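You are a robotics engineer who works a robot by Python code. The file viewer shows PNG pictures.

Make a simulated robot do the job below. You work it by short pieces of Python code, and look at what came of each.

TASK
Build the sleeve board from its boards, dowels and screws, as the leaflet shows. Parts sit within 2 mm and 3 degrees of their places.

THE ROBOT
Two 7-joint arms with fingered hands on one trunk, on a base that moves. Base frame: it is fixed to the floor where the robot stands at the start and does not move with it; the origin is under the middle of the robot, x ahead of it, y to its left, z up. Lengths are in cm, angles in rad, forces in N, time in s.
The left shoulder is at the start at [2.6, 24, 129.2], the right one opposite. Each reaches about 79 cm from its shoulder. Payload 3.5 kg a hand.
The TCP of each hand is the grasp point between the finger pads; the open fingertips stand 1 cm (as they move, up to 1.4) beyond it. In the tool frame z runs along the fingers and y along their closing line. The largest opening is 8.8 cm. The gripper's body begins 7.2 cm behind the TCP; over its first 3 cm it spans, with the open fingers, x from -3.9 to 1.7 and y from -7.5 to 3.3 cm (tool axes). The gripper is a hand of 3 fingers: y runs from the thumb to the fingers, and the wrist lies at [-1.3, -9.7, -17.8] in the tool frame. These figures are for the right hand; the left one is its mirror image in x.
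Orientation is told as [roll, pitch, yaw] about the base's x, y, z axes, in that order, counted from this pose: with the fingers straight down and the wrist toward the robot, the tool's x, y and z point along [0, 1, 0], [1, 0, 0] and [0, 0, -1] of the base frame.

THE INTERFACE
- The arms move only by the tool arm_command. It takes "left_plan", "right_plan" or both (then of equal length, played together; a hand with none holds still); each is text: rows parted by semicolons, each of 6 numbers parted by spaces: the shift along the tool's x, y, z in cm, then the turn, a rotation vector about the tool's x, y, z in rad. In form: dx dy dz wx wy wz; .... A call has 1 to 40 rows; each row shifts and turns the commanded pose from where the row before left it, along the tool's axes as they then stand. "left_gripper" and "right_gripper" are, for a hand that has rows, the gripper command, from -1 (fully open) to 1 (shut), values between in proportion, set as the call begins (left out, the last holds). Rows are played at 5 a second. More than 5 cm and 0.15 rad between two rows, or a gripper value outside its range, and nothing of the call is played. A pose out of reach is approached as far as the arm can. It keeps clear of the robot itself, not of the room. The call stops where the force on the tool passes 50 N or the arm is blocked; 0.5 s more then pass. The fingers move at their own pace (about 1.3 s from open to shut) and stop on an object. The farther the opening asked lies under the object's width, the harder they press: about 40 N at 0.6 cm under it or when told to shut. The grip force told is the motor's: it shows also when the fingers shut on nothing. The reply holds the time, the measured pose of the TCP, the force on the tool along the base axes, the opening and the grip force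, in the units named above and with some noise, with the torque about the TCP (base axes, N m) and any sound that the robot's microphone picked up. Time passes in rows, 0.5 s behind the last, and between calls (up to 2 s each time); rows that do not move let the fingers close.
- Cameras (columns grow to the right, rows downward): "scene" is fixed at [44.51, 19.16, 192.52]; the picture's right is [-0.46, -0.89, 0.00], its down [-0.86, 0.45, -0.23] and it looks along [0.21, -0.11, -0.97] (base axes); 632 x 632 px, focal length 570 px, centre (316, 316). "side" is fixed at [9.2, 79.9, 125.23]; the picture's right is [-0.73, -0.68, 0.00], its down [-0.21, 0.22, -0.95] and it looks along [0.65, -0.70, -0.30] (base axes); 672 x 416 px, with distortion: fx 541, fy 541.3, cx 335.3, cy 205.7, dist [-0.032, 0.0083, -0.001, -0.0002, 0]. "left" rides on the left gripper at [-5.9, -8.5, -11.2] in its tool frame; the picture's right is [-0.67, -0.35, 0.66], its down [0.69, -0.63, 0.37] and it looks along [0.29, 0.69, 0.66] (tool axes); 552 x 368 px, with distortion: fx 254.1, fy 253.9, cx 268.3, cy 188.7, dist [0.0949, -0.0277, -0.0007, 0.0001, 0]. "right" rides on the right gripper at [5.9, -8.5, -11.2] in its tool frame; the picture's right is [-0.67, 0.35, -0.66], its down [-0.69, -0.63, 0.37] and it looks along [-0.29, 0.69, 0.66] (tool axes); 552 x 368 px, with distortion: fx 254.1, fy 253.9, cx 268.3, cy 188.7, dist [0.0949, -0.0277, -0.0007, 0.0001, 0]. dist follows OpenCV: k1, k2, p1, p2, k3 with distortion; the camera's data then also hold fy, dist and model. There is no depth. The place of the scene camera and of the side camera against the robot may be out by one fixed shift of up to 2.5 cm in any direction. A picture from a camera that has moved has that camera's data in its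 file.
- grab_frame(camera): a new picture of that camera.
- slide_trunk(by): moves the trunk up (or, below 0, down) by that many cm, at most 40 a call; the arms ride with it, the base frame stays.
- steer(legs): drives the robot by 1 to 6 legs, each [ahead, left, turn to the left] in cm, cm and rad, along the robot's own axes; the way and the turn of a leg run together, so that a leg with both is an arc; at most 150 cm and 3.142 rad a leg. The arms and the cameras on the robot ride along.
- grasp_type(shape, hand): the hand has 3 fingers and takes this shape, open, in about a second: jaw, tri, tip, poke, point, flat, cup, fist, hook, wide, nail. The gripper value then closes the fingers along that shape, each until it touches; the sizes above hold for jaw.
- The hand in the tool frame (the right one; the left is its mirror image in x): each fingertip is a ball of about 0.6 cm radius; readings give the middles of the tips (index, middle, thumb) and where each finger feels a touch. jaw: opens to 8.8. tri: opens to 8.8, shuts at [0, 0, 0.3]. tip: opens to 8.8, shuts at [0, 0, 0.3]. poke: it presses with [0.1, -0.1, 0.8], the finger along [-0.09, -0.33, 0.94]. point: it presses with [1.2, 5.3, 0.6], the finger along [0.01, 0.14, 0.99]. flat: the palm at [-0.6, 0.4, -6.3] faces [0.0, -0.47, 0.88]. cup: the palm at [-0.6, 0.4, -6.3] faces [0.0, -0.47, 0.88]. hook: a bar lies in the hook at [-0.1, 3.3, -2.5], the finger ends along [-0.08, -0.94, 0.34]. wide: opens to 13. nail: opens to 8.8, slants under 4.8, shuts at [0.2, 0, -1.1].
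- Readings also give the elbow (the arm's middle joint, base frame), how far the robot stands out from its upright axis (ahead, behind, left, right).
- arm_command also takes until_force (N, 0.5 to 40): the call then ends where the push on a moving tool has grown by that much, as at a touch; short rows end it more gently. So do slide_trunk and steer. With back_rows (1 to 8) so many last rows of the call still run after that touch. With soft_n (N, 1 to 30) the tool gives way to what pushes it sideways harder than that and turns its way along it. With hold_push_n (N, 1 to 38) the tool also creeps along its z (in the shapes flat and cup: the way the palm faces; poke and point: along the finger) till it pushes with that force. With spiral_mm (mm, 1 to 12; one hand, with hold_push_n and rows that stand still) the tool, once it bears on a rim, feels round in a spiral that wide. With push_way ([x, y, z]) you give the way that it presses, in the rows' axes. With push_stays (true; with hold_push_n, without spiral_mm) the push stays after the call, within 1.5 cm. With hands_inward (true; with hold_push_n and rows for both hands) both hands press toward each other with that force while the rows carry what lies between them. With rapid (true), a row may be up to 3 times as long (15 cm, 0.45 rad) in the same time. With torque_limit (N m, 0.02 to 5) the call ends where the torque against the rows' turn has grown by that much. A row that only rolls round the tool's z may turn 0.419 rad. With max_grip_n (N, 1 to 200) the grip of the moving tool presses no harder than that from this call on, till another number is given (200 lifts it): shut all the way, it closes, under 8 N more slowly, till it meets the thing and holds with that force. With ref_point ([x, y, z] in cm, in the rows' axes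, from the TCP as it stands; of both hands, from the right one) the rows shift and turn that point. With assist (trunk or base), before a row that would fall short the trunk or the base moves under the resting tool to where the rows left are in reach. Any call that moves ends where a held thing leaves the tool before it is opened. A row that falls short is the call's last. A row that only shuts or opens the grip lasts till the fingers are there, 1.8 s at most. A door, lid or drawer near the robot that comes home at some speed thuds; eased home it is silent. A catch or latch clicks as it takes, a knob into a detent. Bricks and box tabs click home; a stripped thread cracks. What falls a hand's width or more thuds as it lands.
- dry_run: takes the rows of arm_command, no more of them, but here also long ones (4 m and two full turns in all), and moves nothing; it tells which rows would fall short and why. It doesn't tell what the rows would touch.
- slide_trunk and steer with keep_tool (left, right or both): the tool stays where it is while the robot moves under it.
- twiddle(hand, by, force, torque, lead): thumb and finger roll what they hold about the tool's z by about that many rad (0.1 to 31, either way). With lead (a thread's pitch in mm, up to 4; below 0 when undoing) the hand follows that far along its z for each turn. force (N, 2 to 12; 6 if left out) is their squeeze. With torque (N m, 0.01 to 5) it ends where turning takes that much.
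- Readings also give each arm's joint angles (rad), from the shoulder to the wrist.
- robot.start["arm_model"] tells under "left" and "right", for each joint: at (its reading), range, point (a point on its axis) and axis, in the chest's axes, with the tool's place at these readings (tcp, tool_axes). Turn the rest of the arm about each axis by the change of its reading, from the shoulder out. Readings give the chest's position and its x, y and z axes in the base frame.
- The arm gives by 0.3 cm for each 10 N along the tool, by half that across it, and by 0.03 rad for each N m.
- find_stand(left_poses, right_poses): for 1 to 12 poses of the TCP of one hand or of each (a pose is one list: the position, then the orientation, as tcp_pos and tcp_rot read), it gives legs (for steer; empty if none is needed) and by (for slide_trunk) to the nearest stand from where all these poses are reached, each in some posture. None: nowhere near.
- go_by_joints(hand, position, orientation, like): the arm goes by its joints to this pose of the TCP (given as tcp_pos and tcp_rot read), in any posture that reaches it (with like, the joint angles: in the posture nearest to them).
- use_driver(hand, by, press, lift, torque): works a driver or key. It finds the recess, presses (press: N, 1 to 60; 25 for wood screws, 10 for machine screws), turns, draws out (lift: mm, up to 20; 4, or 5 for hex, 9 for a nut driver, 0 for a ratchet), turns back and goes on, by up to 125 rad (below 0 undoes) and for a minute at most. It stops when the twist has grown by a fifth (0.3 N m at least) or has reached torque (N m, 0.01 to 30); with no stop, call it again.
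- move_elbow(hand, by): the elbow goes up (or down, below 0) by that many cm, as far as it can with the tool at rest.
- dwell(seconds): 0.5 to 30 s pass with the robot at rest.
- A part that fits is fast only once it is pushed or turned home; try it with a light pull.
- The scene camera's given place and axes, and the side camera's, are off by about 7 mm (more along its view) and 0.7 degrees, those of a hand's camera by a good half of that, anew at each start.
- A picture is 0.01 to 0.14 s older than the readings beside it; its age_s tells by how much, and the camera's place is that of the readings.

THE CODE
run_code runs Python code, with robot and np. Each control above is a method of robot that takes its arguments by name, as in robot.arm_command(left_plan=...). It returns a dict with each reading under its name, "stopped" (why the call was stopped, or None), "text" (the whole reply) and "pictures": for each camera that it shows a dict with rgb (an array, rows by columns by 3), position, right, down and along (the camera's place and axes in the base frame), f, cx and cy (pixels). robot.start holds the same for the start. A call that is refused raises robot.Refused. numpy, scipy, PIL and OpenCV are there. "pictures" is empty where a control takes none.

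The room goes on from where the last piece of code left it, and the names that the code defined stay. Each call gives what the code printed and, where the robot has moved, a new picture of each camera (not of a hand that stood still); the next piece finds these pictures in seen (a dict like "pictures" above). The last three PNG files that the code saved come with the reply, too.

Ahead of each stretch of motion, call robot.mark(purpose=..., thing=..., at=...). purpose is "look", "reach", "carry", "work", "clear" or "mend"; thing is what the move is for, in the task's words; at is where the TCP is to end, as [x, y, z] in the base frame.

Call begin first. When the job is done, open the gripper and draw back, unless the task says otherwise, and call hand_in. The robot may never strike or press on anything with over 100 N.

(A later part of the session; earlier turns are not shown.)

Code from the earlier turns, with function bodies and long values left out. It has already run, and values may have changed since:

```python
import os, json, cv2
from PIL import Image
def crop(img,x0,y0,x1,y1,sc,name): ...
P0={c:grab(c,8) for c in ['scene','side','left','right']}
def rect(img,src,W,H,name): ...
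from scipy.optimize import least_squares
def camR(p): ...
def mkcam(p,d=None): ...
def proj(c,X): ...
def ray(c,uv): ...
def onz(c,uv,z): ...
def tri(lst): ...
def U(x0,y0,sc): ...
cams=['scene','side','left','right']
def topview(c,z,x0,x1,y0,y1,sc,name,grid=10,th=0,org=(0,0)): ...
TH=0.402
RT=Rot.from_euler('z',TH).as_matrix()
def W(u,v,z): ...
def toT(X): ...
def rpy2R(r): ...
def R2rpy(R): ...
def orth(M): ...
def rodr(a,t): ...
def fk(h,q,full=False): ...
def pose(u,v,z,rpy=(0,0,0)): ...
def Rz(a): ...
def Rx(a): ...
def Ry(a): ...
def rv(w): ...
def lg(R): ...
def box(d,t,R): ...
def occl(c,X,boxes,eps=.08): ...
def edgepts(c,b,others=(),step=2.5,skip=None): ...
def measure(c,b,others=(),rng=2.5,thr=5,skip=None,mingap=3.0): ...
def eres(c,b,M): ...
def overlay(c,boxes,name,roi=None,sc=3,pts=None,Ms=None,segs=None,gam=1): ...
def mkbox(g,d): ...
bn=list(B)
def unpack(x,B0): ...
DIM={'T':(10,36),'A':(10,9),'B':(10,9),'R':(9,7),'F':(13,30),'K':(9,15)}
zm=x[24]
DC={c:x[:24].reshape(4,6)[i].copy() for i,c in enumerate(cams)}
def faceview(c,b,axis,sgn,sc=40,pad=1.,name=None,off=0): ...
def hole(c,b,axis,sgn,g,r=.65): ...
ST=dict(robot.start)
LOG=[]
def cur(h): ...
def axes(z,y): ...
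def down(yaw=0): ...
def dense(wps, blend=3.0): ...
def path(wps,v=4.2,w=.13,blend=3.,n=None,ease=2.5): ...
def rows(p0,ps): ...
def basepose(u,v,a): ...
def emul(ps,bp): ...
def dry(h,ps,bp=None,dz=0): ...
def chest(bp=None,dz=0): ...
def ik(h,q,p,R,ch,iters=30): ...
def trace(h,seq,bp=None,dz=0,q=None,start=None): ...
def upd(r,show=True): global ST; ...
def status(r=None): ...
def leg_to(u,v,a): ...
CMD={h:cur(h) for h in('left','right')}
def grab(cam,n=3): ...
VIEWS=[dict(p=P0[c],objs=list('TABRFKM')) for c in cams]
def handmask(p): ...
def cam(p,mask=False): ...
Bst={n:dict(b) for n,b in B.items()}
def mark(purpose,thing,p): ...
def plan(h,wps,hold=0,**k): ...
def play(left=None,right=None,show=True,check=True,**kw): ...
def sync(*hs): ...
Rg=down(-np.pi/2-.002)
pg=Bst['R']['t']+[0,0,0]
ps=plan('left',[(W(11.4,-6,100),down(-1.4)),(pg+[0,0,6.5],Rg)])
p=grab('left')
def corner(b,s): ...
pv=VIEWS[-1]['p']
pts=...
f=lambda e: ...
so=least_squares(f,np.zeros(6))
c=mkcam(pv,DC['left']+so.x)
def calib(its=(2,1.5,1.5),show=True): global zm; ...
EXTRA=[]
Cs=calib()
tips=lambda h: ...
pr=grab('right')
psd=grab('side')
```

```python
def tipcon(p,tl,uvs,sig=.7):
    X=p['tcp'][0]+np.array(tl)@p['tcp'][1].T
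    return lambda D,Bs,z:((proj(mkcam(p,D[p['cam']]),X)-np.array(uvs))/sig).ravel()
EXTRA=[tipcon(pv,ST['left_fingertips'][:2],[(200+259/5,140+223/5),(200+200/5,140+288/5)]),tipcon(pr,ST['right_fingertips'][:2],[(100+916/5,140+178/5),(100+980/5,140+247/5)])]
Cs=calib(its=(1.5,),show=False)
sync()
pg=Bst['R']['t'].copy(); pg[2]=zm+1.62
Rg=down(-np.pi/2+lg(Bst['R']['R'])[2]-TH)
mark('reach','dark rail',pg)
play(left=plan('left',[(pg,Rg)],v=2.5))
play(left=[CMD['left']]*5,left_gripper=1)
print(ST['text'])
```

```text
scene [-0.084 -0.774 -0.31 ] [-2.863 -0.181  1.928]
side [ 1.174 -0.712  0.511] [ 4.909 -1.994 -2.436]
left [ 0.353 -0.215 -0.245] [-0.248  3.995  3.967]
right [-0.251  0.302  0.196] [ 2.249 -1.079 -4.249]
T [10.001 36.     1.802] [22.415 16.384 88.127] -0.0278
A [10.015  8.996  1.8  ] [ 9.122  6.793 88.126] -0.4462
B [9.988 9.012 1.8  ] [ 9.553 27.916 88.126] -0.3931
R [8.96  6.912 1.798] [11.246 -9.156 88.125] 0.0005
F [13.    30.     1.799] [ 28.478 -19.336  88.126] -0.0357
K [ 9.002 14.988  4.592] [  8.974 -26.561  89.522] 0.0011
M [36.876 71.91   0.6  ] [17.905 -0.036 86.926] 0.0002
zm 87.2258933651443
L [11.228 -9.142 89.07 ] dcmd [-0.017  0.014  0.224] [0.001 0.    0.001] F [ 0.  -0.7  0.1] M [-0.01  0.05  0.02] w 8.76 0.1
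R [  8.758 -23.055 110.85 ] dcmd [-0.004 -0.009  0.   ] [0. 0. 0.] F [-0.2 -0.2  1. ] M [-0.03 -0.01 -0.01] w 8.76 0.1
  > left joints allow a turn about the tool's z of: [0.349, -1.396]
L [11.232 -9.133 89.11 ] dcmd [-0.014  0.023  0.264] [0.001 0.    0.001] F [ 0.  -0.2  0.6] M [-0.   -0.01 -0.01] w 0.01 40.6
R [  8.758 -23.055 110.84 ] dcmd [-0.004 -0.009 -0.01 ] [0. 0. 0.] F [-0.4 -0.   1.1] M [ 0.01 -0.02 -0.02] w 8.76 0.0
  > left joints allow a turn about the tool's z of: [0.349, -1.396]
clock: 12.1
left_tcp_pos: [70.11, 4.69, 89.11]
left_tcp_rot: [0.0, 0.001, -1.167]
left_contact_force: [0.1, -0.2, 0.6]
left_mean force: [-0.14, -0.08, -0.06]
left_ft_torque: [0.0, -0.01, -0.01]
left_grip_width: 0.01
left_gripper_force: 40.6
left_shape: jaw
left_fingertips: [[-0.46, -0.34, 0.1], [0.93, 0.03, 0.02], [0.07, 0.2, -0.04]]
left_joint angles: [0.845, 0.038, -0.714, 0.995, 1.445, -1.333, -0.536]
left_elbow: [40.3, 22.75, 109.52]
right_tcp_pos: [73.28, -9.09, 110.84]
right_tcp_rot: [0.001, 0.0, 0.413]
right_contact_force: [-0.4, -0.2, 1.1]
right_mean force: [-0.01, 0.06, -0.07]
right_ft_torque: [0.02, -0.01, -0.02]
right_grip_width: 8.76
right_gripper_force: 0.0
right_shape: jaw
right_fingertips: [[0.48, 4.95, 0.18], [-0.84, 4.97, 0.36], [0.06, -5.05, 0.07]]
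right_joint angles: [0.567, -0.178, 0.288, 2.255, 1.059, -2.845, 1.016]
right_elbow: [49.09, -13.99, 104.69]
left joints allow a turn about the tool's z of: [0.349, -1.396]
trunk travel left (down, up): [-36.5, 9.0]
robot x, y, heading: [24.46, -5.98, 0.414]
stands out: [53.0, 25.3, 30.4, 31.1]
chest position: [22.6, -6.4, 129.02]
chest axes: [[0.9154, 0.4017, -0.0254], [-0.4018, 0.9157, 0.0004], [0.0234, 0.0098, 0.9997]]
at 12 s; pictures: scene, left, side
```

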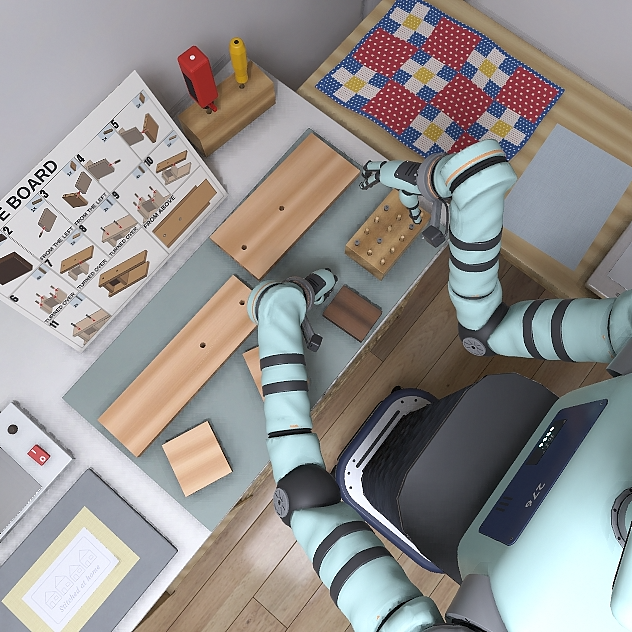

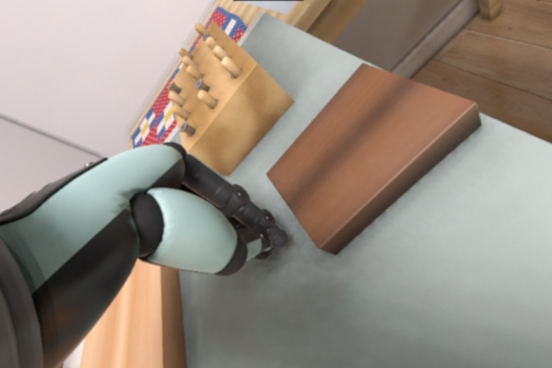

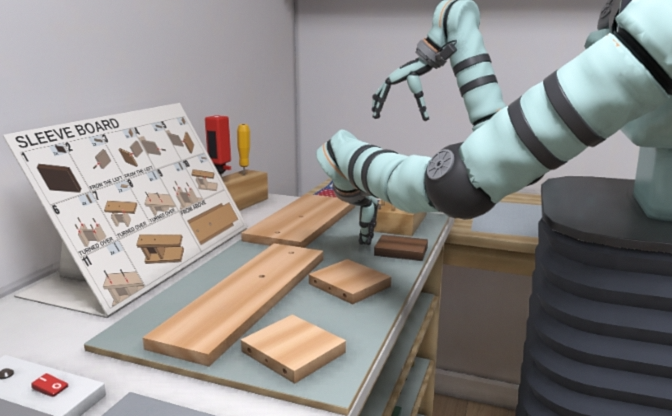

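```python
def fitbox(b,views,free='xyzrpw',others=(),its=(4,2.5,1.5,1.5),skip=None,prior=(1.,.1),group=None,verb=True):
    # b: a box, or with group a frame that carries several boxes
    idx=['xyzrpw'.index(k) for k in free]; grp=group or [b]
    def mv(x):
        y=np.zeros(6); y[idx]=x; M=rv(RT@y[3:]); return [box(g['d'],b['t']+M@(g['t']-b['t'])+RT@y[:3],M@g['R']) for g in grp],box(b['d'],b['t']+RT@y[:3],M@b['R'])
    x=np.zeros(len(idx)); pr=np.r_[[prior[0]]*3,[prior[1]]*3][idx]
    for rg in its:
        gs,_=mv(x); MM=[[measure(c,g,list(others)+gs,rng=rg*c.get('rs',1),skip=skip) for g in gs] for c in views]
        def res(x):
            gs,_=mv(x); r=np.concatenate([eres(c,g,M)*c.get('w',1)/(.15*rg) for c,Ms in zip(views,MM) for g,M in zip(gs,Ms)])
            return np.r_[np.sign(r)*np.sqrt(np.log1p(r*r)),x/pr]
        so=least_squares(res,x,max_nfev=30); x=so.x
    gs,bb=mv(x)
    if verb:
        sd_=np.sqrt(np.diag(np.linalg.inv(so.jac.T@so.jac)))
        print(' fit',toT(bb['t']),'moved',x,'sd',sd_,[(sum(len(M['l']) for M in Ms),round(float(np.median(np.abs(np.concatenate([eres(c,g,M) for g,M in zip(gs,Ms)])))),2)) for c,Ms in zip(views,MM) if sum(len(M['l']) for M in Ms)])
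    return (bb,gs) if group else bb
def roi(c,X,r=8):
    uv=proj(c,X)[0]; s=r*c['fx']/np.linalg.norm(X-c['t']); return (uv[0]-s,uv[1]-s,uv[0]+s,uv[1]+s)
def show(cs,boxes,X,r=8,pts=None,name='a.png',px=640,gam=1):
    ims=[]
    for c in cs:
        q=roi(c,X,r); o=overlay(c,boxes,None,roi=q,sc=px/(q[2]-q[0]),pts=pts,gam=gam); z=np.zeros((px+8,px+8,3),np.uint8); o=o[:px+8,:px+8]; z[:o.shape[0],:o.shape[1]]=o; ims.append(z)
    Image.fromarray(np.concatenate(ims,1)).save(name)
cs,cd,cl,cr=[cam(grab(c)) for c in('scene','side','left','right')]
print(toT(onz(cs,[(345,286),(382,310),(361,342),(324,316)],zm+1.8)))
P_=onz(cs,[(345,286),(382,310),(361,342),(324,316)],zm+1.8)
b=box([8.96,6.91,1.8],P_.mean(0)-[0,0,.9],Rz(np.arctan2(*(P_[0]-P_[1]+P_[3]-P_[2])[[1,0]])))
b=fitbox(b,[cs,cd],'xyw'); b=fitbox(b,[cs,cd,cl],'xyzrpw',its=(2,1.5)); print(lg(b['R'])[2]-TH)
show([cs,cd,cl],[b],b['t'],9,pts=tips('left'))
for l in LOG[-3:]: print(l['left_tcp_pos'],l['left_fingertips'],l['clock'])
```

```text
[[  8.991 -13.464  89.026]
 [  0.681 -14.183  89.026]
 [ -0.038  -6.883  89.026]
 [  8.395  -6.399  89.026]]
 fit [  4.61  -10.156  88.126] moved [ 0.103  0.076 -0.007] sd [0.01  0.013 0.004] [(38, 0.24), (78, 0.24)]
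 fit [  4.659 -10.254  88.022] moved [ 0.049 -0.098 -0.104 -0.031  0.021 -0.015] sd [0.002 0.003 0.004 0.001 0.002 0.001] [(35, 0.19), (77, 0.32), (261, 0.09)]
0.049208195206902505
[70.01, 4.87, 94.96] [[-0.42, 4.85, 0.19], [0.91, 5.01, 0.28], [0.05, -4.98, 0.13]] 6.4
[70.11, 4.68, 89.07] [[-0.42, 4.85, 0.19], [0.91, 5.01, 0.28], [0.05, -4.98, 0.13]] 7.7
[70.11, 4.69, 89.11] [[-0.46, -0.34, 0.1], [0.93, 0.03, 0.02], [0.07, 0.2, -0.04]] 12.1
at 12 s; pictures: a.png
```

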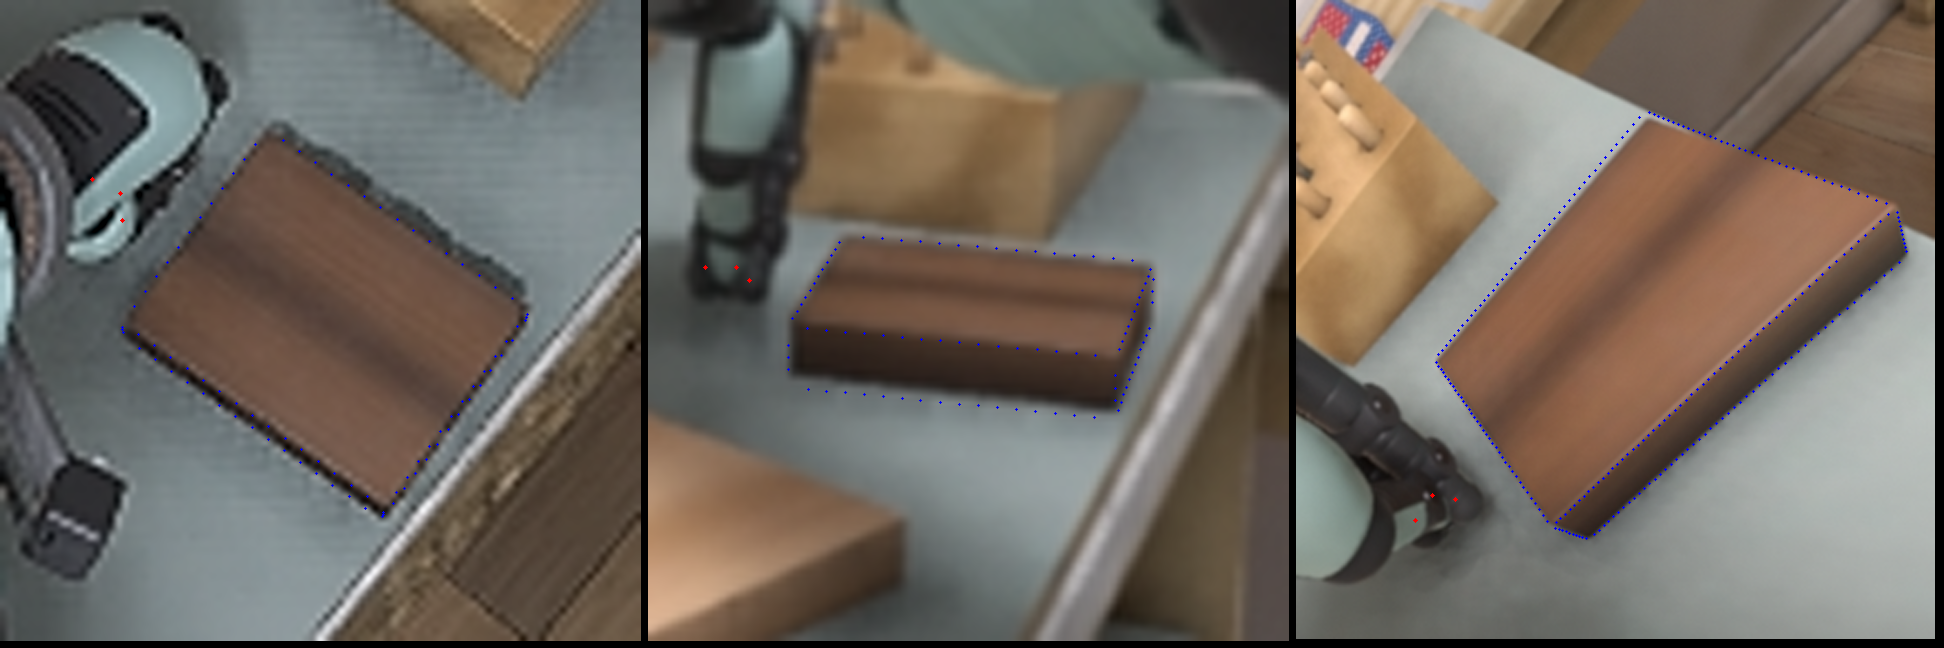

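```python
b=fitbox(box([8.96,6.91,1.8],W(4.62,-10.2,zm+.9),Rz(TH+.06)),[cs,cd,cl],'xyzw',its=(3,2,1.5)); yaw=lg(b['R'])[2]-TH; print(yaw); Rl=b
Rg=down(-np.pi/2+yaw); pg=b['t'].copy(); pg[2]=zm+1.25
mark('mend','dark rail',pg)
p0=CMD['left'][0]
ps=plan('left',[(p0+[0,0,2.6],CMD['left'][1]),(pg+[0,0,3.4],Rg)],v=2,blend=1.5)
play(left=ps,left_gripper=-1); print(ST['left_fingertips'])
cl=cam(grab('left'),True); b=fitbox(b,[cl],'xyzw',its=(4,2,1.5)); show([cl,cam(grab('side'))],[b],b['t'],9,pts=tips('left'))
```

```text
fit [  4.654 -10.184  88.005] moved [ 0.034  0.016 -0.121  0.001] sd [0.002 0.003 0.003 0.   ] [(39, 0.2), (75, 0.3), (294, 0.15)]
0.06076007896540109
L [  4.675 -10.039  92.05 ] dcmd [0.021 0.145 0.174] [-0.001 -0.005 -0.005] F [-0.5  0.4  0.4] M [0.01 0.02 0.01] w 8.64 0.0
R [  8.753 -23.041 110.85 ] dcmd [-0.009  0.004  0.   ] [0. 0. 0.] F [-0.8  0.1  0.8] M [ 0.01  0.01 -0.01] w 8.76 0.1
  > left joints allow a turn about the tool's z of: [1.222, -1.222]
[[-0.39, 4.89, 0.14], [0.95, 5.04, 0.42], [0.01, -5.01, 0.09]]
 fit [  4.627 -10.245  88.032] moved [-0.027 -0.061  0.027 -0.   ] sd [0.002 0.005 0.009 0.001] [(193, 0.1)]
at 14 s; pictures: scene, left, side, a.png
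```

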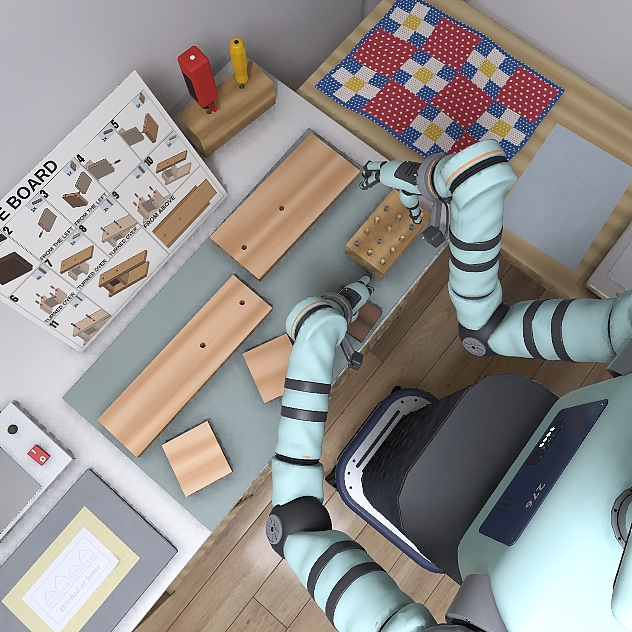

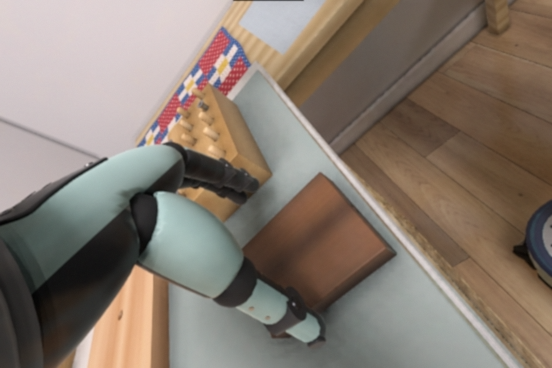

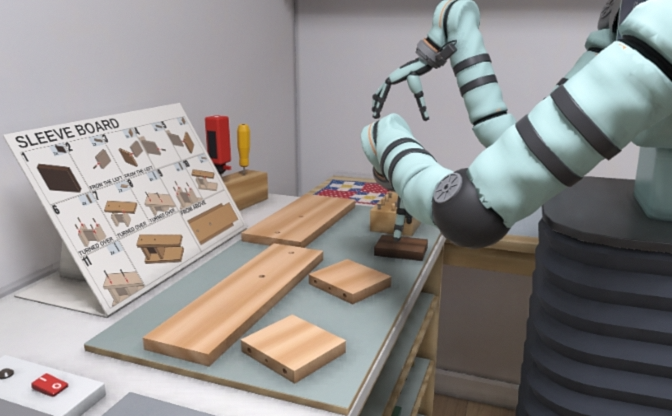

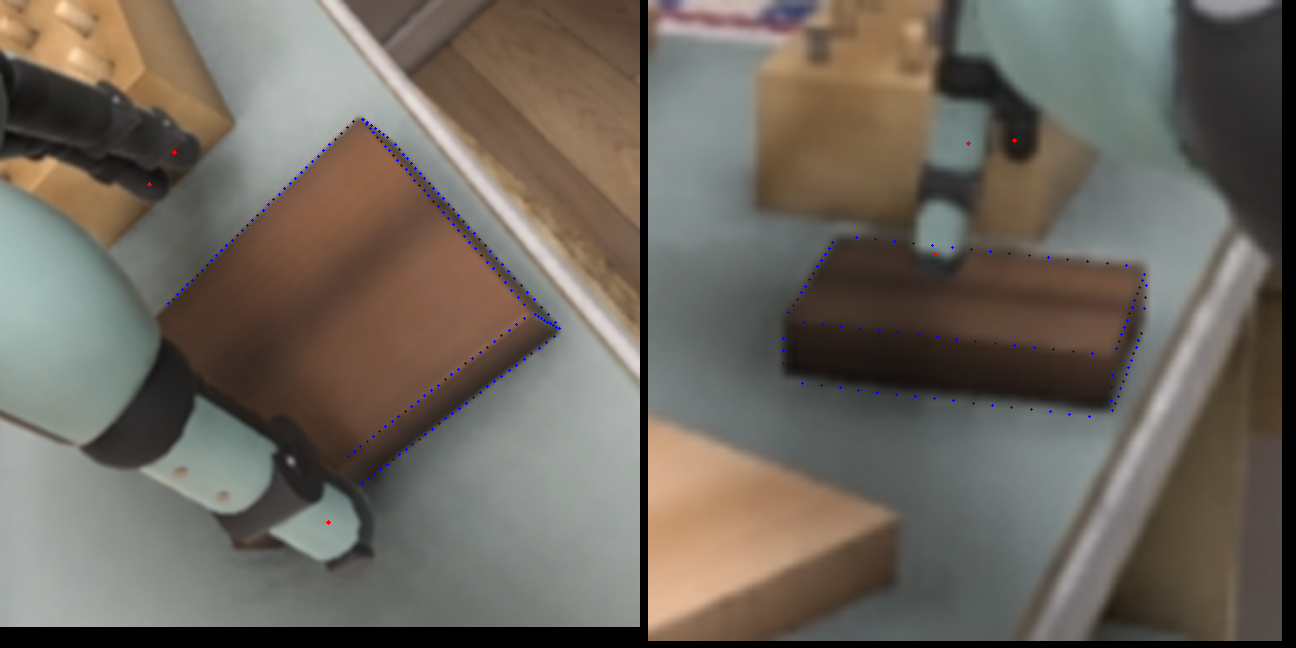

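```python
def off(h): return cur(h)[0]-CMD[h][0]
pg=b['t'].copy(); pg[2]=zm+.55
o=off('left')
r=play(left=plan('left',[(pg-o,Rg)],v=.45,ease=1),until_force=2.5); print(ST['text'])
```

```text
STOPPED: stopped in row 11 (left hand): the force on the tool changed by as much as was asked; the commanded pose now lies on the row's line, as far along as the tool got
L [  4.46  -10.416  88.15 ] dcmd [-0.146 -0.026  0.548] [-0.003 -0.003 -0.005] F [ 0.2  0.8 -0.4] M [-0.02 -0.    0.  ] w 8.64 0.0
R [  8.771 -23.049 110.84 ] dcmd [ 0.009 -0.004 -0.01 ] [0. 0. 0.] F [-0.   0.2 -0.3] M [ 0.03 -0.    0.02] w 8.76 0.0
  > left_touch: [-, [0.58, 5.23, 1.05], -]
  > left joints allow a turn about the tool's z of: [1.047, -1.047]
  > stopped in row 11 (left hand): the force on the tool changed by as much as was asked; the commanded pose now lies on the row's line, as far along as the tool got
clock: 16.7
left_tcp_pos: [64.38, 0.86, 88.15]
left_tcp_rot: [0.003, -0.003, -1.113]
left_contact_force: [-0.1, 0.8, -0.4]
left_ft_torque: [-0.02, -0.01, 0.0]
left_grip_width: 8.64
left_gripper_force: 0.0
left_shape: jaw
left_fingertips: [[-0.39, 4.89, 0.14], [0.95, 5.04, 0.42], [0.01, -5.01, 0.09]]
left_touch: [-, [0.58, 5.23, 1.05], -]
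left_joint angles: [0.707, 0.126, -0.887, 1.333, 1.304, -1.269, -0.246]
left_elbow: [36.41, 25.0, 106.72]
right_tcp_pos: [73.29, -9.08, 110.84]
right_tcp_rot: [0.001, 0.0, 0.413]
right_contact_force: [-0.1, 0.2, -0.3]
right_ft_torque: [0.03, 0.01, 0.02]
right_grip_width: 8.76
right_gripper_force: 0.0
right_shape: jaw
right_fingertips: [[0.48, 4.95, 0.18], [-0.84, 4.97, 0.36], [0.06, -5.05, 0.07]]
right_joint angles: [0.569, -0.176, 0.288, 2.253, 1.059, -2.845, 1.016]
right_elbow: [49.09, -13.99, 104.69]
left joints allow a turn about the tool's z of: [1.047, -1.047]
trunk travel left (down, up): [-36.4, 9.0]
robot x, y, heading: [24.46, -5.98, 0.414]
stands out: [49.6, 25.3, 30.7, 31.1]
chest position: [22.58, -6.41, 129.01]
chest axes: [[0.9154, 0.4017, -0.0252], [-0.4018, 0.9157, 0.0004], [0.0233, 0.0098, 0.9997]]
stopped in row 11 (left hand): the force on the tool changed by as much as was asked; the commanded pose now lies on the row's line, as far along as the tool got
at 17 s; pictures: scene, left, side
```

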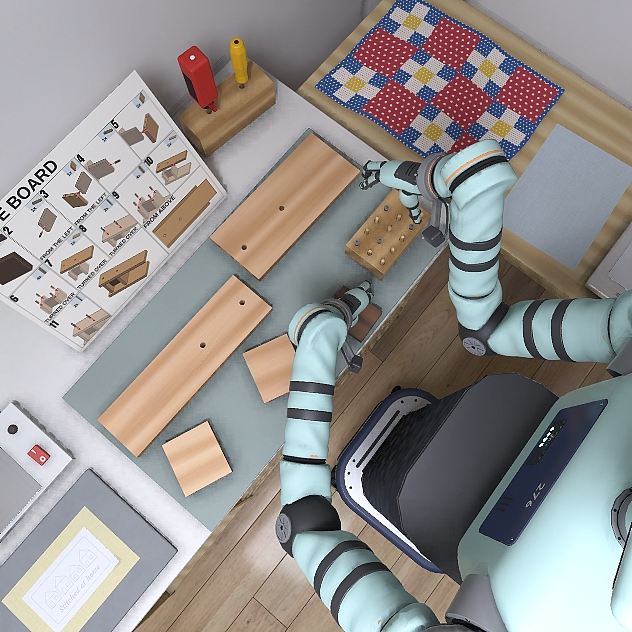

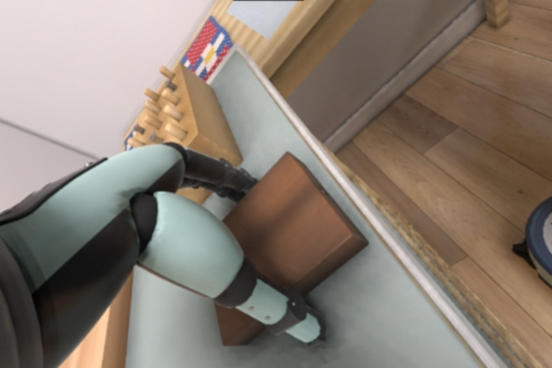

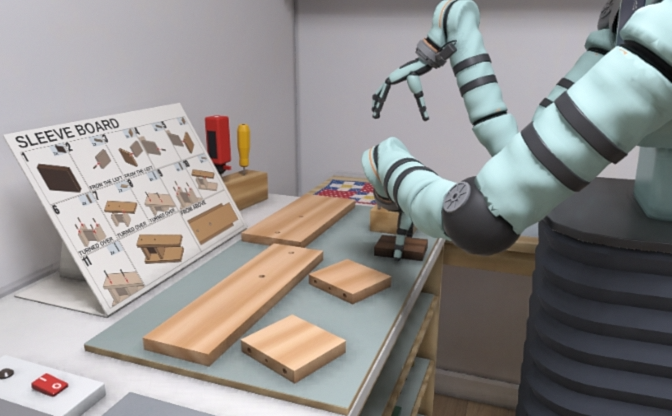

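```python
sync('left')
pg=b['t'].copy(); pg[2]=88.32
play(left=[(pg,Rg)]*2,show=False)
r=play(left=[CMD['left']]*4,left_gripper=1,max_grip_n=8); print(ST['left_fingertips'])
cl=cam(grab('left'),True); b2=fitbox(b,[cl],'xyzw',its=(4,2,1.5)); show([cl,cam(grab('side'))],[b2],b['t'],9,pts=tips('left'))
```

```text
L [  4.694 -10.199  88.38 ] dcmd [0.066 0.046 0.06 ] [0.006 0.004 0.005] F [-0.8 -0.4  0.2] M [ 0.02 -0.03 -0.02] w 6.64 8.2
R [  8.753 -23.041 110.85 ] dcmd [-0.009  0.004  0.   ] [0. 0. 0.] F [-0.1 -0.6  0.1] M [ 0.    0.   -0.01] w 8.76 0.1
  > left_touch: [[-0.51, 3.24, 0.3], [0.92, 3.11, 0.26], [-0.02, -3.78, -0.17]]
  > left joints allow a turn about the tool's z of: [1.047, -1.047]
[[-0.52, 3.6, 0.28], [0.85, 3.69, 0.27], [0.01, -4.15, 0.33]]
 fit [  4.575 -10.145  88.089] moved [-0.052  0.1    0.057 -0.002] sd [0.003 0.012 0.009 0.001] [(131, 0.18)]
at 20 s; pictures: scene, left, side, a.png
```

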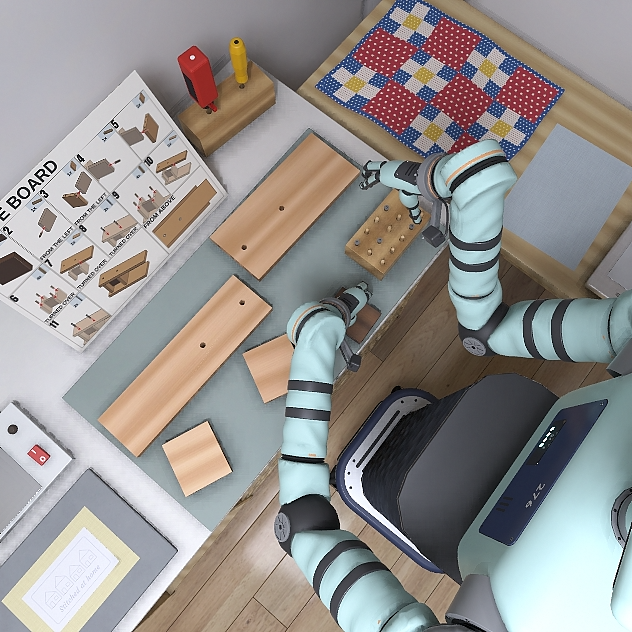

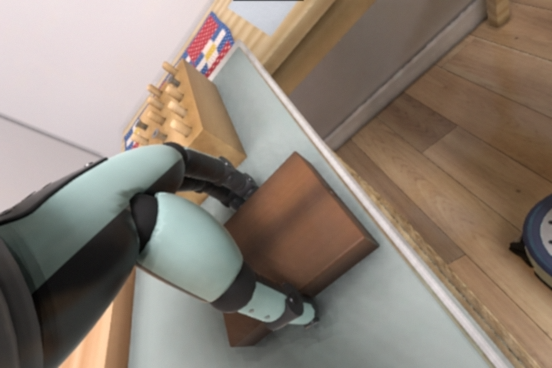

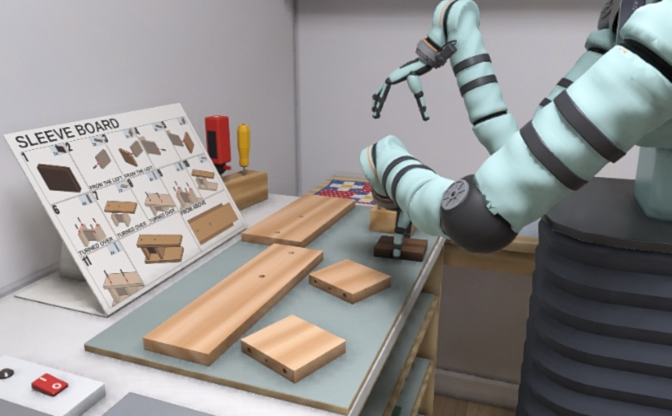

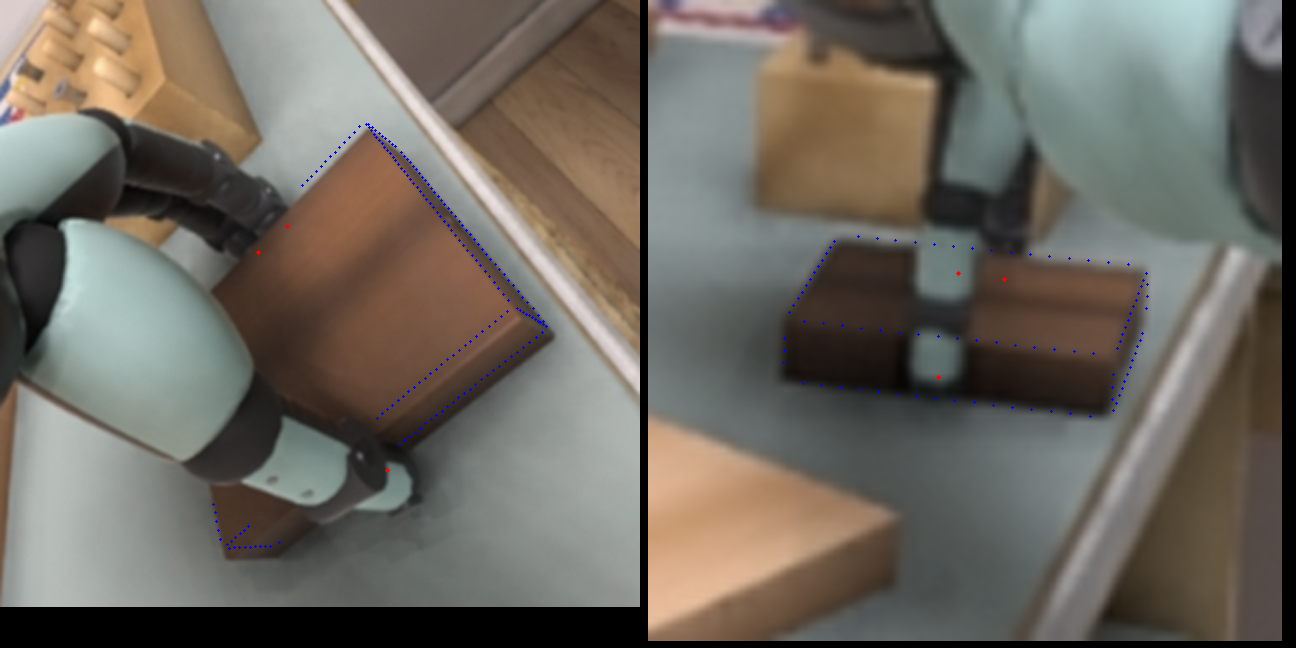

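```python
def score(views,grp,others=(),skip=None):
    s=0
    for c in views:
        for g in grp:
            M=measure(c,g,list(others)+list(grp),rng=1.5,skip=skip)
            if len(M['w']): r=eres(c,g,M)/M['w']; s+=(M['w']*np.exp(-.5*(r/.5)**2)).sum()*c.get('w',1)
    return s
def fitms(b,views,free='xyzrpw',sig=(.3,.02),n=8,group=None,others=(),skip=None,its=(5,3,1.5),**k):
    rs=np.random.RandomState(0); best=None; msk=np.array([f in free for f in 'xyzrpw'])
    for i in range(n):
        y=rs.randn(6)*np.r_[[sig[0]]*3,[sig[1]]*3]*msk*(i>0); M=rv(RT@y[3:]); f=lambda g:box(g['d'],b['t']+M@(g['t']-b['t'])+RT@y[:3],M@g['R'])
        bb,gs=fitbox(f(b),views,free,others,its,skip,group=[f(g) for g in(group or[b])],verb=False,**k); s=score(views,gs,others,skip)
        if best is None or s>best[0]: best=(s,bb,gs)
    bb,gs=fitbox(best[1],views,free,others,(1.5,),skip,group=best[2],**k); print('  score',round(best[0]),'total move',(bb['t']-b['t'])@RT,lg(bb['R']@b['R'].T)@RT)
    return (bb,gs) if group else bb
b2=fitms(b2,[cl],'xyzw')
def intool(h,b,T=None): p,R=T or cur(h); return box(b['d'],R.T@(b['t']-p),R.T@b['R'])
def held(h,bl,T=None): p,R=T or cur(h); return box(bl['d'],p+R@bl['t'],R@bl['R'])
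def toolfor(bl,t,R): Rt=R@bl['R'].T; return t-Rt@bl['t'],Rt
RinL=intool('left',b2); print(RinL)
dzm=87.10-zm; zm=87.10
for n in Bst: Bst[n]['t']=Bst[n]['t']+[0,0,dzm]
for c,pp in(('scene',P0['scene']),('side',P0['side'])): DC[c][:3]+=camR(pp).T@[0,0,dzm]
Kb=Bst['K']; zK=zm+4.59
SLOT={'d0':(-3,6),'d1':(0,6),'s0':(3,6),'d2':(-3,3),'s1':(0,3),'d4':(3,3),'d3':(-3,0),'d6':(0,0),'d5':(3,0),'s3':(-3,-3),'d7':(0,-3),'s2':(3,-3),'d9':(-3,-6),'d8':(0,-6)}
def slot(n,z): p=Kb['t']+Kb['R']@[*SLOT[n],0]; p[2]=z; return p
Y1=.4
Rup=RT@Rz(Y1)@Ry(-np.pi/2)   # rail's x (its length) points up
pL,RL=toolfor(RinL,W(6.5,-8,zm+4.48+1.2),Rup); print(toT(pL),RT.T@RL)
p0,r0=CMD['left']
psL=plan('left',[(p0+RT@[1,0,3],r0),(W(7,-8.5,95),r0@rv(.45*lg(r0.T@RL))),(pL+[0,0,1],RL),(pL,RL)],w=.11,blend=2.5)
psR=plan('right',[(slot('d0',100.5)+RT@[0,-2,0],down())],n=len(psL))
print(len(psL)); trace('left',psL[3::4])
mark('carry','dark rail',pL)
play(left=[CMD['left']]*2,left_gripper=1,max_grip_n=18); print(ST['left_fingertips'])
```

```text
fit [ 4.559 -9.878 88.088] moved [ 0.    -0.001  0.     0.   ] sd [0.002 0.003 0.006 0.001] [(209, 0.18)]
  score 155 total move [-0.016  0.267 -0.001] [0.    0.    0.002]
{'d': array([8.96, 6.91, 1.8 ]), 't': array([-0.112, -0.328,  0.295]), 'R': array([[ 1.   ,  0.006, -0.004],
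       [ 0.005, -1.   , -0.006],
       [-0.004,  0.006, -1.   ]])}
[ 6.359 -8.417 92.895] [[ 0.002  0.395  0.919]
 [ 0.007 -0.919  0.395]
 [ 1.     0.005 -0.004]]
18
[ 0.73  0.18 -0.92  1.55  1.06 -1.31 -0.05] 0.00 0.000 elbow [-12.  24. 107.] wrist [  2.  -1. 110.]
[ 0.65  0.19 -1.04  1.75  0.51 -1.36  0.12] 0.00 0.000 elbow [-14.  25. 105.] wrist [ -5.  -2. 110.]
[ 0.55  0.15 -1.22  1.7  -0.12 -1.34  0.28] 0.00 0.000 elbow [-17.  24. 103.] wrist [-10.  -4. 104.]
[ 0.52  0.07 -1.38  1.44 -0.67 -1.41  0.54] 0.00 0.000 elbow [-18.  21. 103.] wrist [-14.  -6.  97.]
L [  4.684 -10.196  88.39 ] dcmd [0.057 0.049 0.07 ] [0.004 0.004 0.005] F [0.1 0.7 1.8] M [-0.07 -0.   -0.02] w 6.6 18.2
R [  8.747 -23.028 110.85 ] dcmd [-0.014  0.017  0.   ] [0. 0. 0.] F [-0.   0.4 -0.1] M [ 0.   -0.02  0.  ] w 8.76 0.0
  > left_touch: [[-0.46, 3.19, 0.38], [0.95, 3.33, 0.28], [0.03, -3.77, -0.01]]
  > left joints allow a turn about the tool's z of: [1.047, -1.047]
[[-0.51, 3.59, 0.4], [0.94, 3.59, 0.27], [0.0, -4.09, 0.29]]
at 20 s; pictures: scene, side
```

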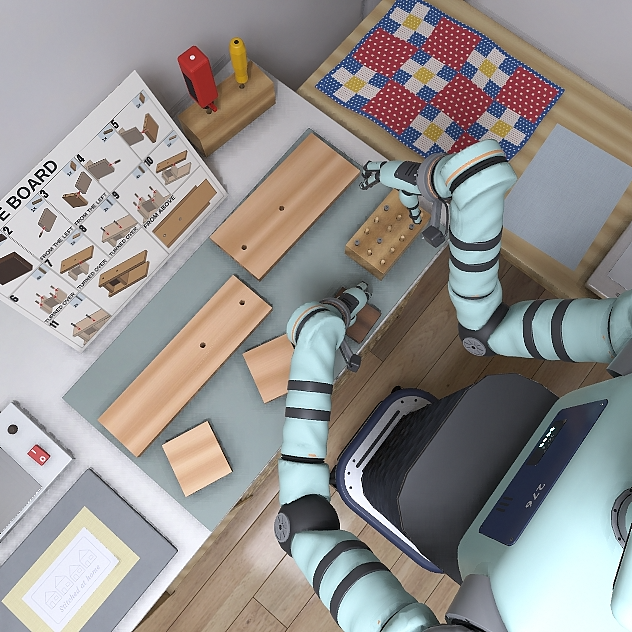

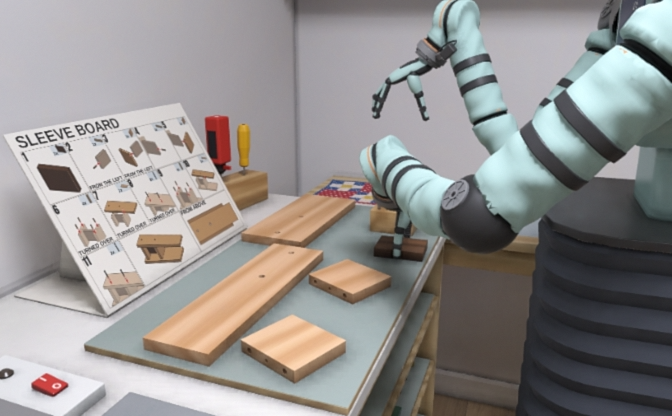

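```python
play(left=psL,right=psR,right_gripper=.6); print(ST['left_fingertips'],ST['right_fingertips'],toT(ST['left_elbow']))
cs,cd,cl,cr=[cam(grab(c)) for c in('scene','side','left','right')]; cl['mask']=handmask(dict(cam='left',rgb=cl['rgb']))
b=fitms(held('left',RinL),[cl,cd],sig=(.15,.02),n=4)
print(intool('left',b))
show([cl,cd,cs],[b],b['t'],9,pts=tips('left'))
```

```text
L [ 6.515 -8.42  92.98 ] dcmd [ 0.156 -0.003  0.085] [ 0.004  0.002 -0.   ] F [ 0.6  0.2 -0.2] M [-0.02 -0.04 -0.02] w 6.54 18.3
R [  5.904 -22.559 100.7  ] dcmd [-0.063  0.006  0.2  ] [0.    0.002 0.   ] F [-0.1 -0.2 -0.7] M [ 0.02 -0.01 -0.01] w 1.58 0.1
  > left_touch: [[-0.56, 3.26, 0.24], [0.96, 3.24, 0.35], [0.02, -3.78, 0.0]]
  > left joints allow a turn about the tool's z of: [1.047, -0.524]
  > right joints allow a turn about the tool's z of: [0.873, -5.236]
[[-0.54, 3.46, 0.39], [0.94, 3.59, 0.27], [-0.01, -4.11, 0.31]] [[0.48, 1.48, 0.38], [-0.86, 1.41, 0.34], [-0.01, -1.48, 0.34]] [-18.511  20.638 102.62 ]
 fit [ 6.634 -7.949 92.766] moved [ 0.001 -0.     0.    -0.    -0.    -0.   ] sd [0.006 0.002 0.002 0.001 0.001 0.001] [(209, 0.13), (91, 0.29)]
  score 213 total move [-0.022  0.054 -0.1  ] [-0.008 -0.015  0.013]
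{'d': array([8.96, 6.91, 1.8 ]), 't': array([-0.212, -0.386,  0.296]), 'R': array([[ 1.   , -0.008, -0.015],
       [-0.008, -1.   ,  0.007],
       [-0.015, -0.007, -1.   ]])}
at 27 s; pictures: scene, right, left, side, a.png
```

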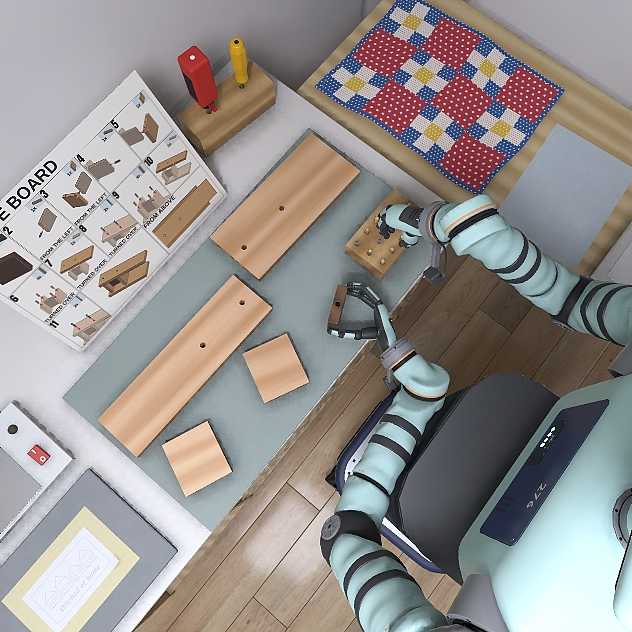

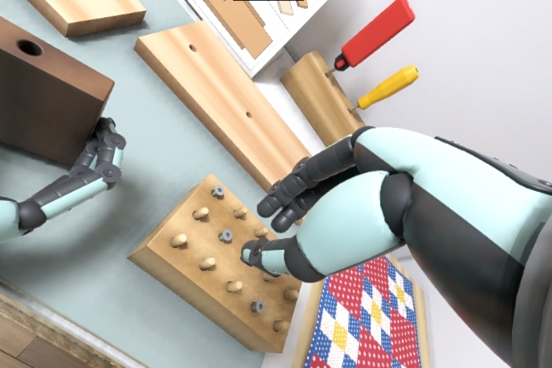

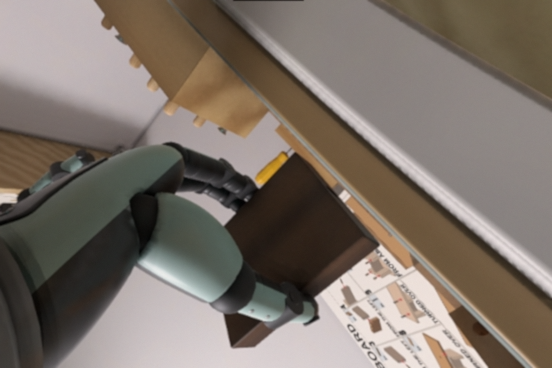

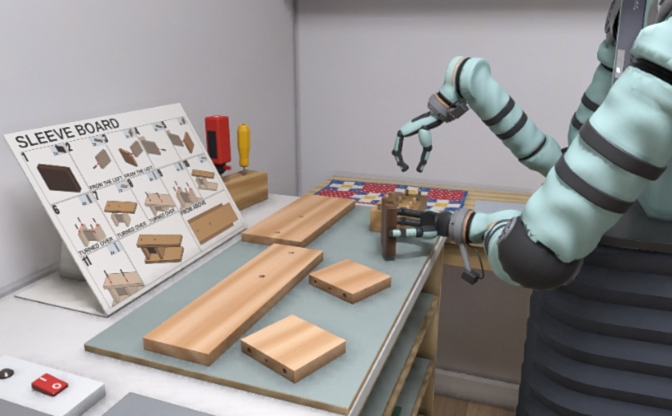

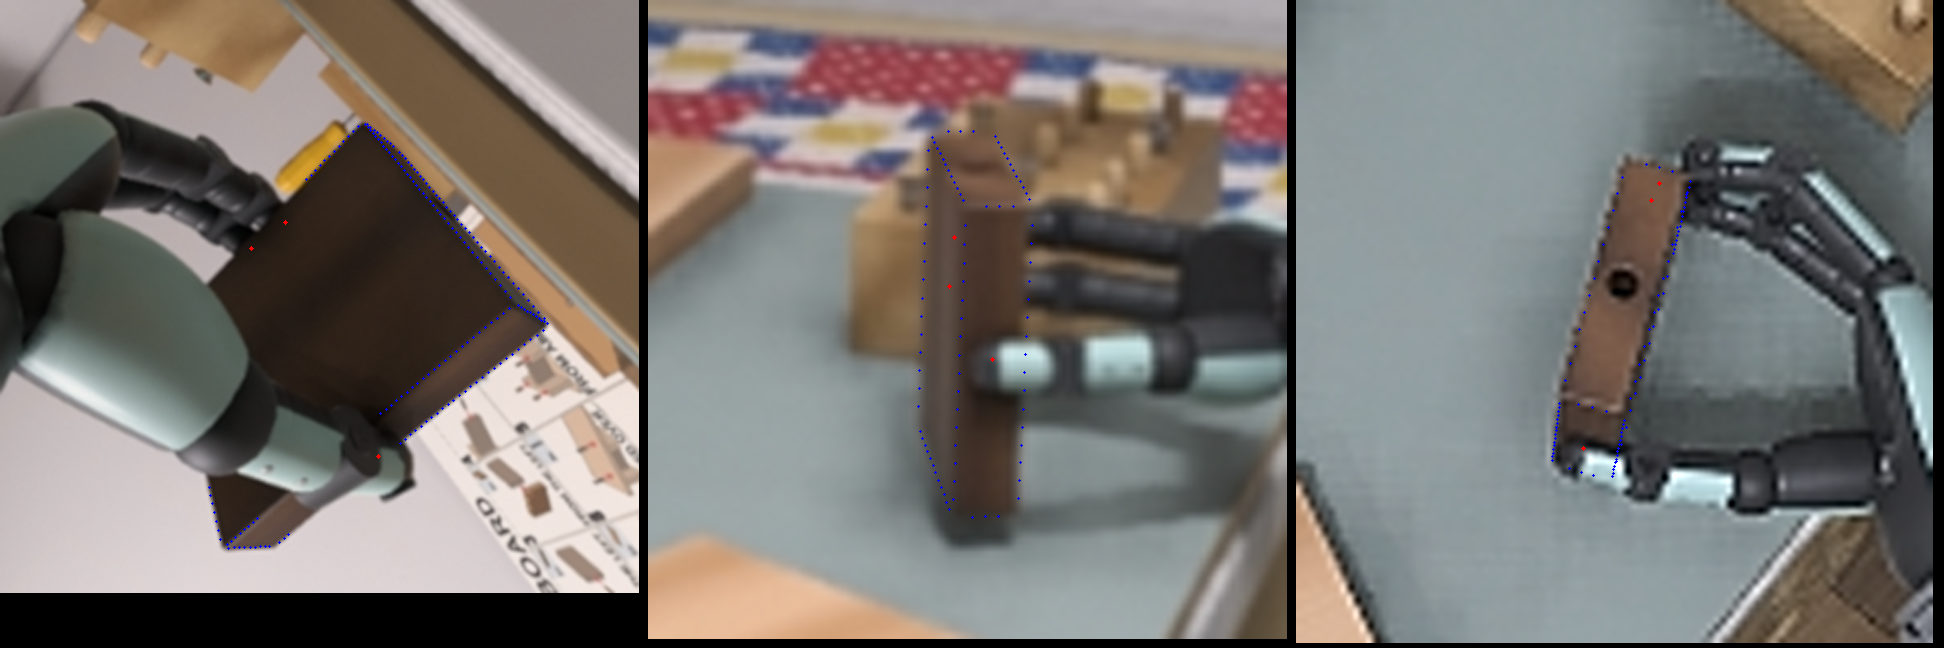

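```python
pr=grab('right'); m=handmask(pr).astype(np.uint8)
cv2.fillPoly(m,[np.array([[0,20],[125,70],[135,190],[0,250]],np.int32),np.array([[235,235],[250,195],[300,150],[400,150],[400,260],[310,295],[240,280]],np.int32)],1)
V=dict(p=pr,objs=list('TFKM'),mask=m>0); VIEWS.append(V)
EXTRA.append(lambda D,Bs,z:np.array([(z-87.10)/.04]))
EXTRA.append(tipcon(pr,ST['right_fingertips'][:1],[(265.3,209.2)],sig=1e3))
for Vv in VIEWS: Vv['e']=Vv.get('e',np.zeros(6))
Cs=calib(its=(2.5,1.5)); Kb=Bst['K']; zK=zm+Kb['d'][2]
cr=cam(pr); cr['mask']=m>0
pts=[slot(n,z) for n in SLOT for z in(zK,zK+(1.35 if n[0]=='d' else .7))]
overlay(cr,[Kb],'a.png',roi=(120,160,320,360),sc=6,pts=np.r_[pts,tips('right')]);
```

```text
scene [-0.206 -0.833 -0.255] [-2.769  0.525  0.855]
side [ 1.175 -0.632  0.597] [ 5.225 -2.744 -2.617]
left [ 0.34  -0.207 -0.148] [-0.334  4.153  3.172]
right [-0.296  0.329  0.332] [ 2.689 -0.256 -4.761]
T [10.001 36.     1.802] [22.484 16.361 88.056] -0.0267
A [10.02  9.    1.8 ] [ 9.199  6.763 88.055] -0.4454
B [9.987 9.01  1.8  ] [ 9.613 27.888 88.054] -0.3924
R [8.964 6.916 1.798] [11.339 -9.202 88.054] 0.002
F [13.    30.     1.799] [ 28.587 -19.366  88.054] -0.0346
K [ 9.006 14.997  4.6  ] [  9.085 -26.617  89.455] 0.0019
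M [36.886 71.931  0.6  ] [17.986 -0.074 86.855] 0.0012
zm 87.15454256072661
scene 658 0.104 [-0. -0. -0.] [-0.  0.  0.]
side 1292 0.129 [ 0. -0.  0.] [ 0. -0. -0.]
left 621 0.12 [-0.045 -0.054 -0.011] [ 0.469 -0.536  1.277]
right 362 0.095 [ 0.005  0.003 -0.001] [ 0.262 -0.492 -1.312]
left 638 0.071 [ 0.034 -0.049 -0.087] [ 0.412 -1.535  0.763]
right 605 0.073 [-0.044 -0.029  0.021] [ 0.473 -2.729  2.219]
left 420 0.125 [-0.015  0.067  0.018] [-0.811  0.382 -1.06 ]
right 517 0.085 [-0.123  0.088  0.017] [-1.171 -0.755  0.056]
at 27 s; pictures: a.png
```

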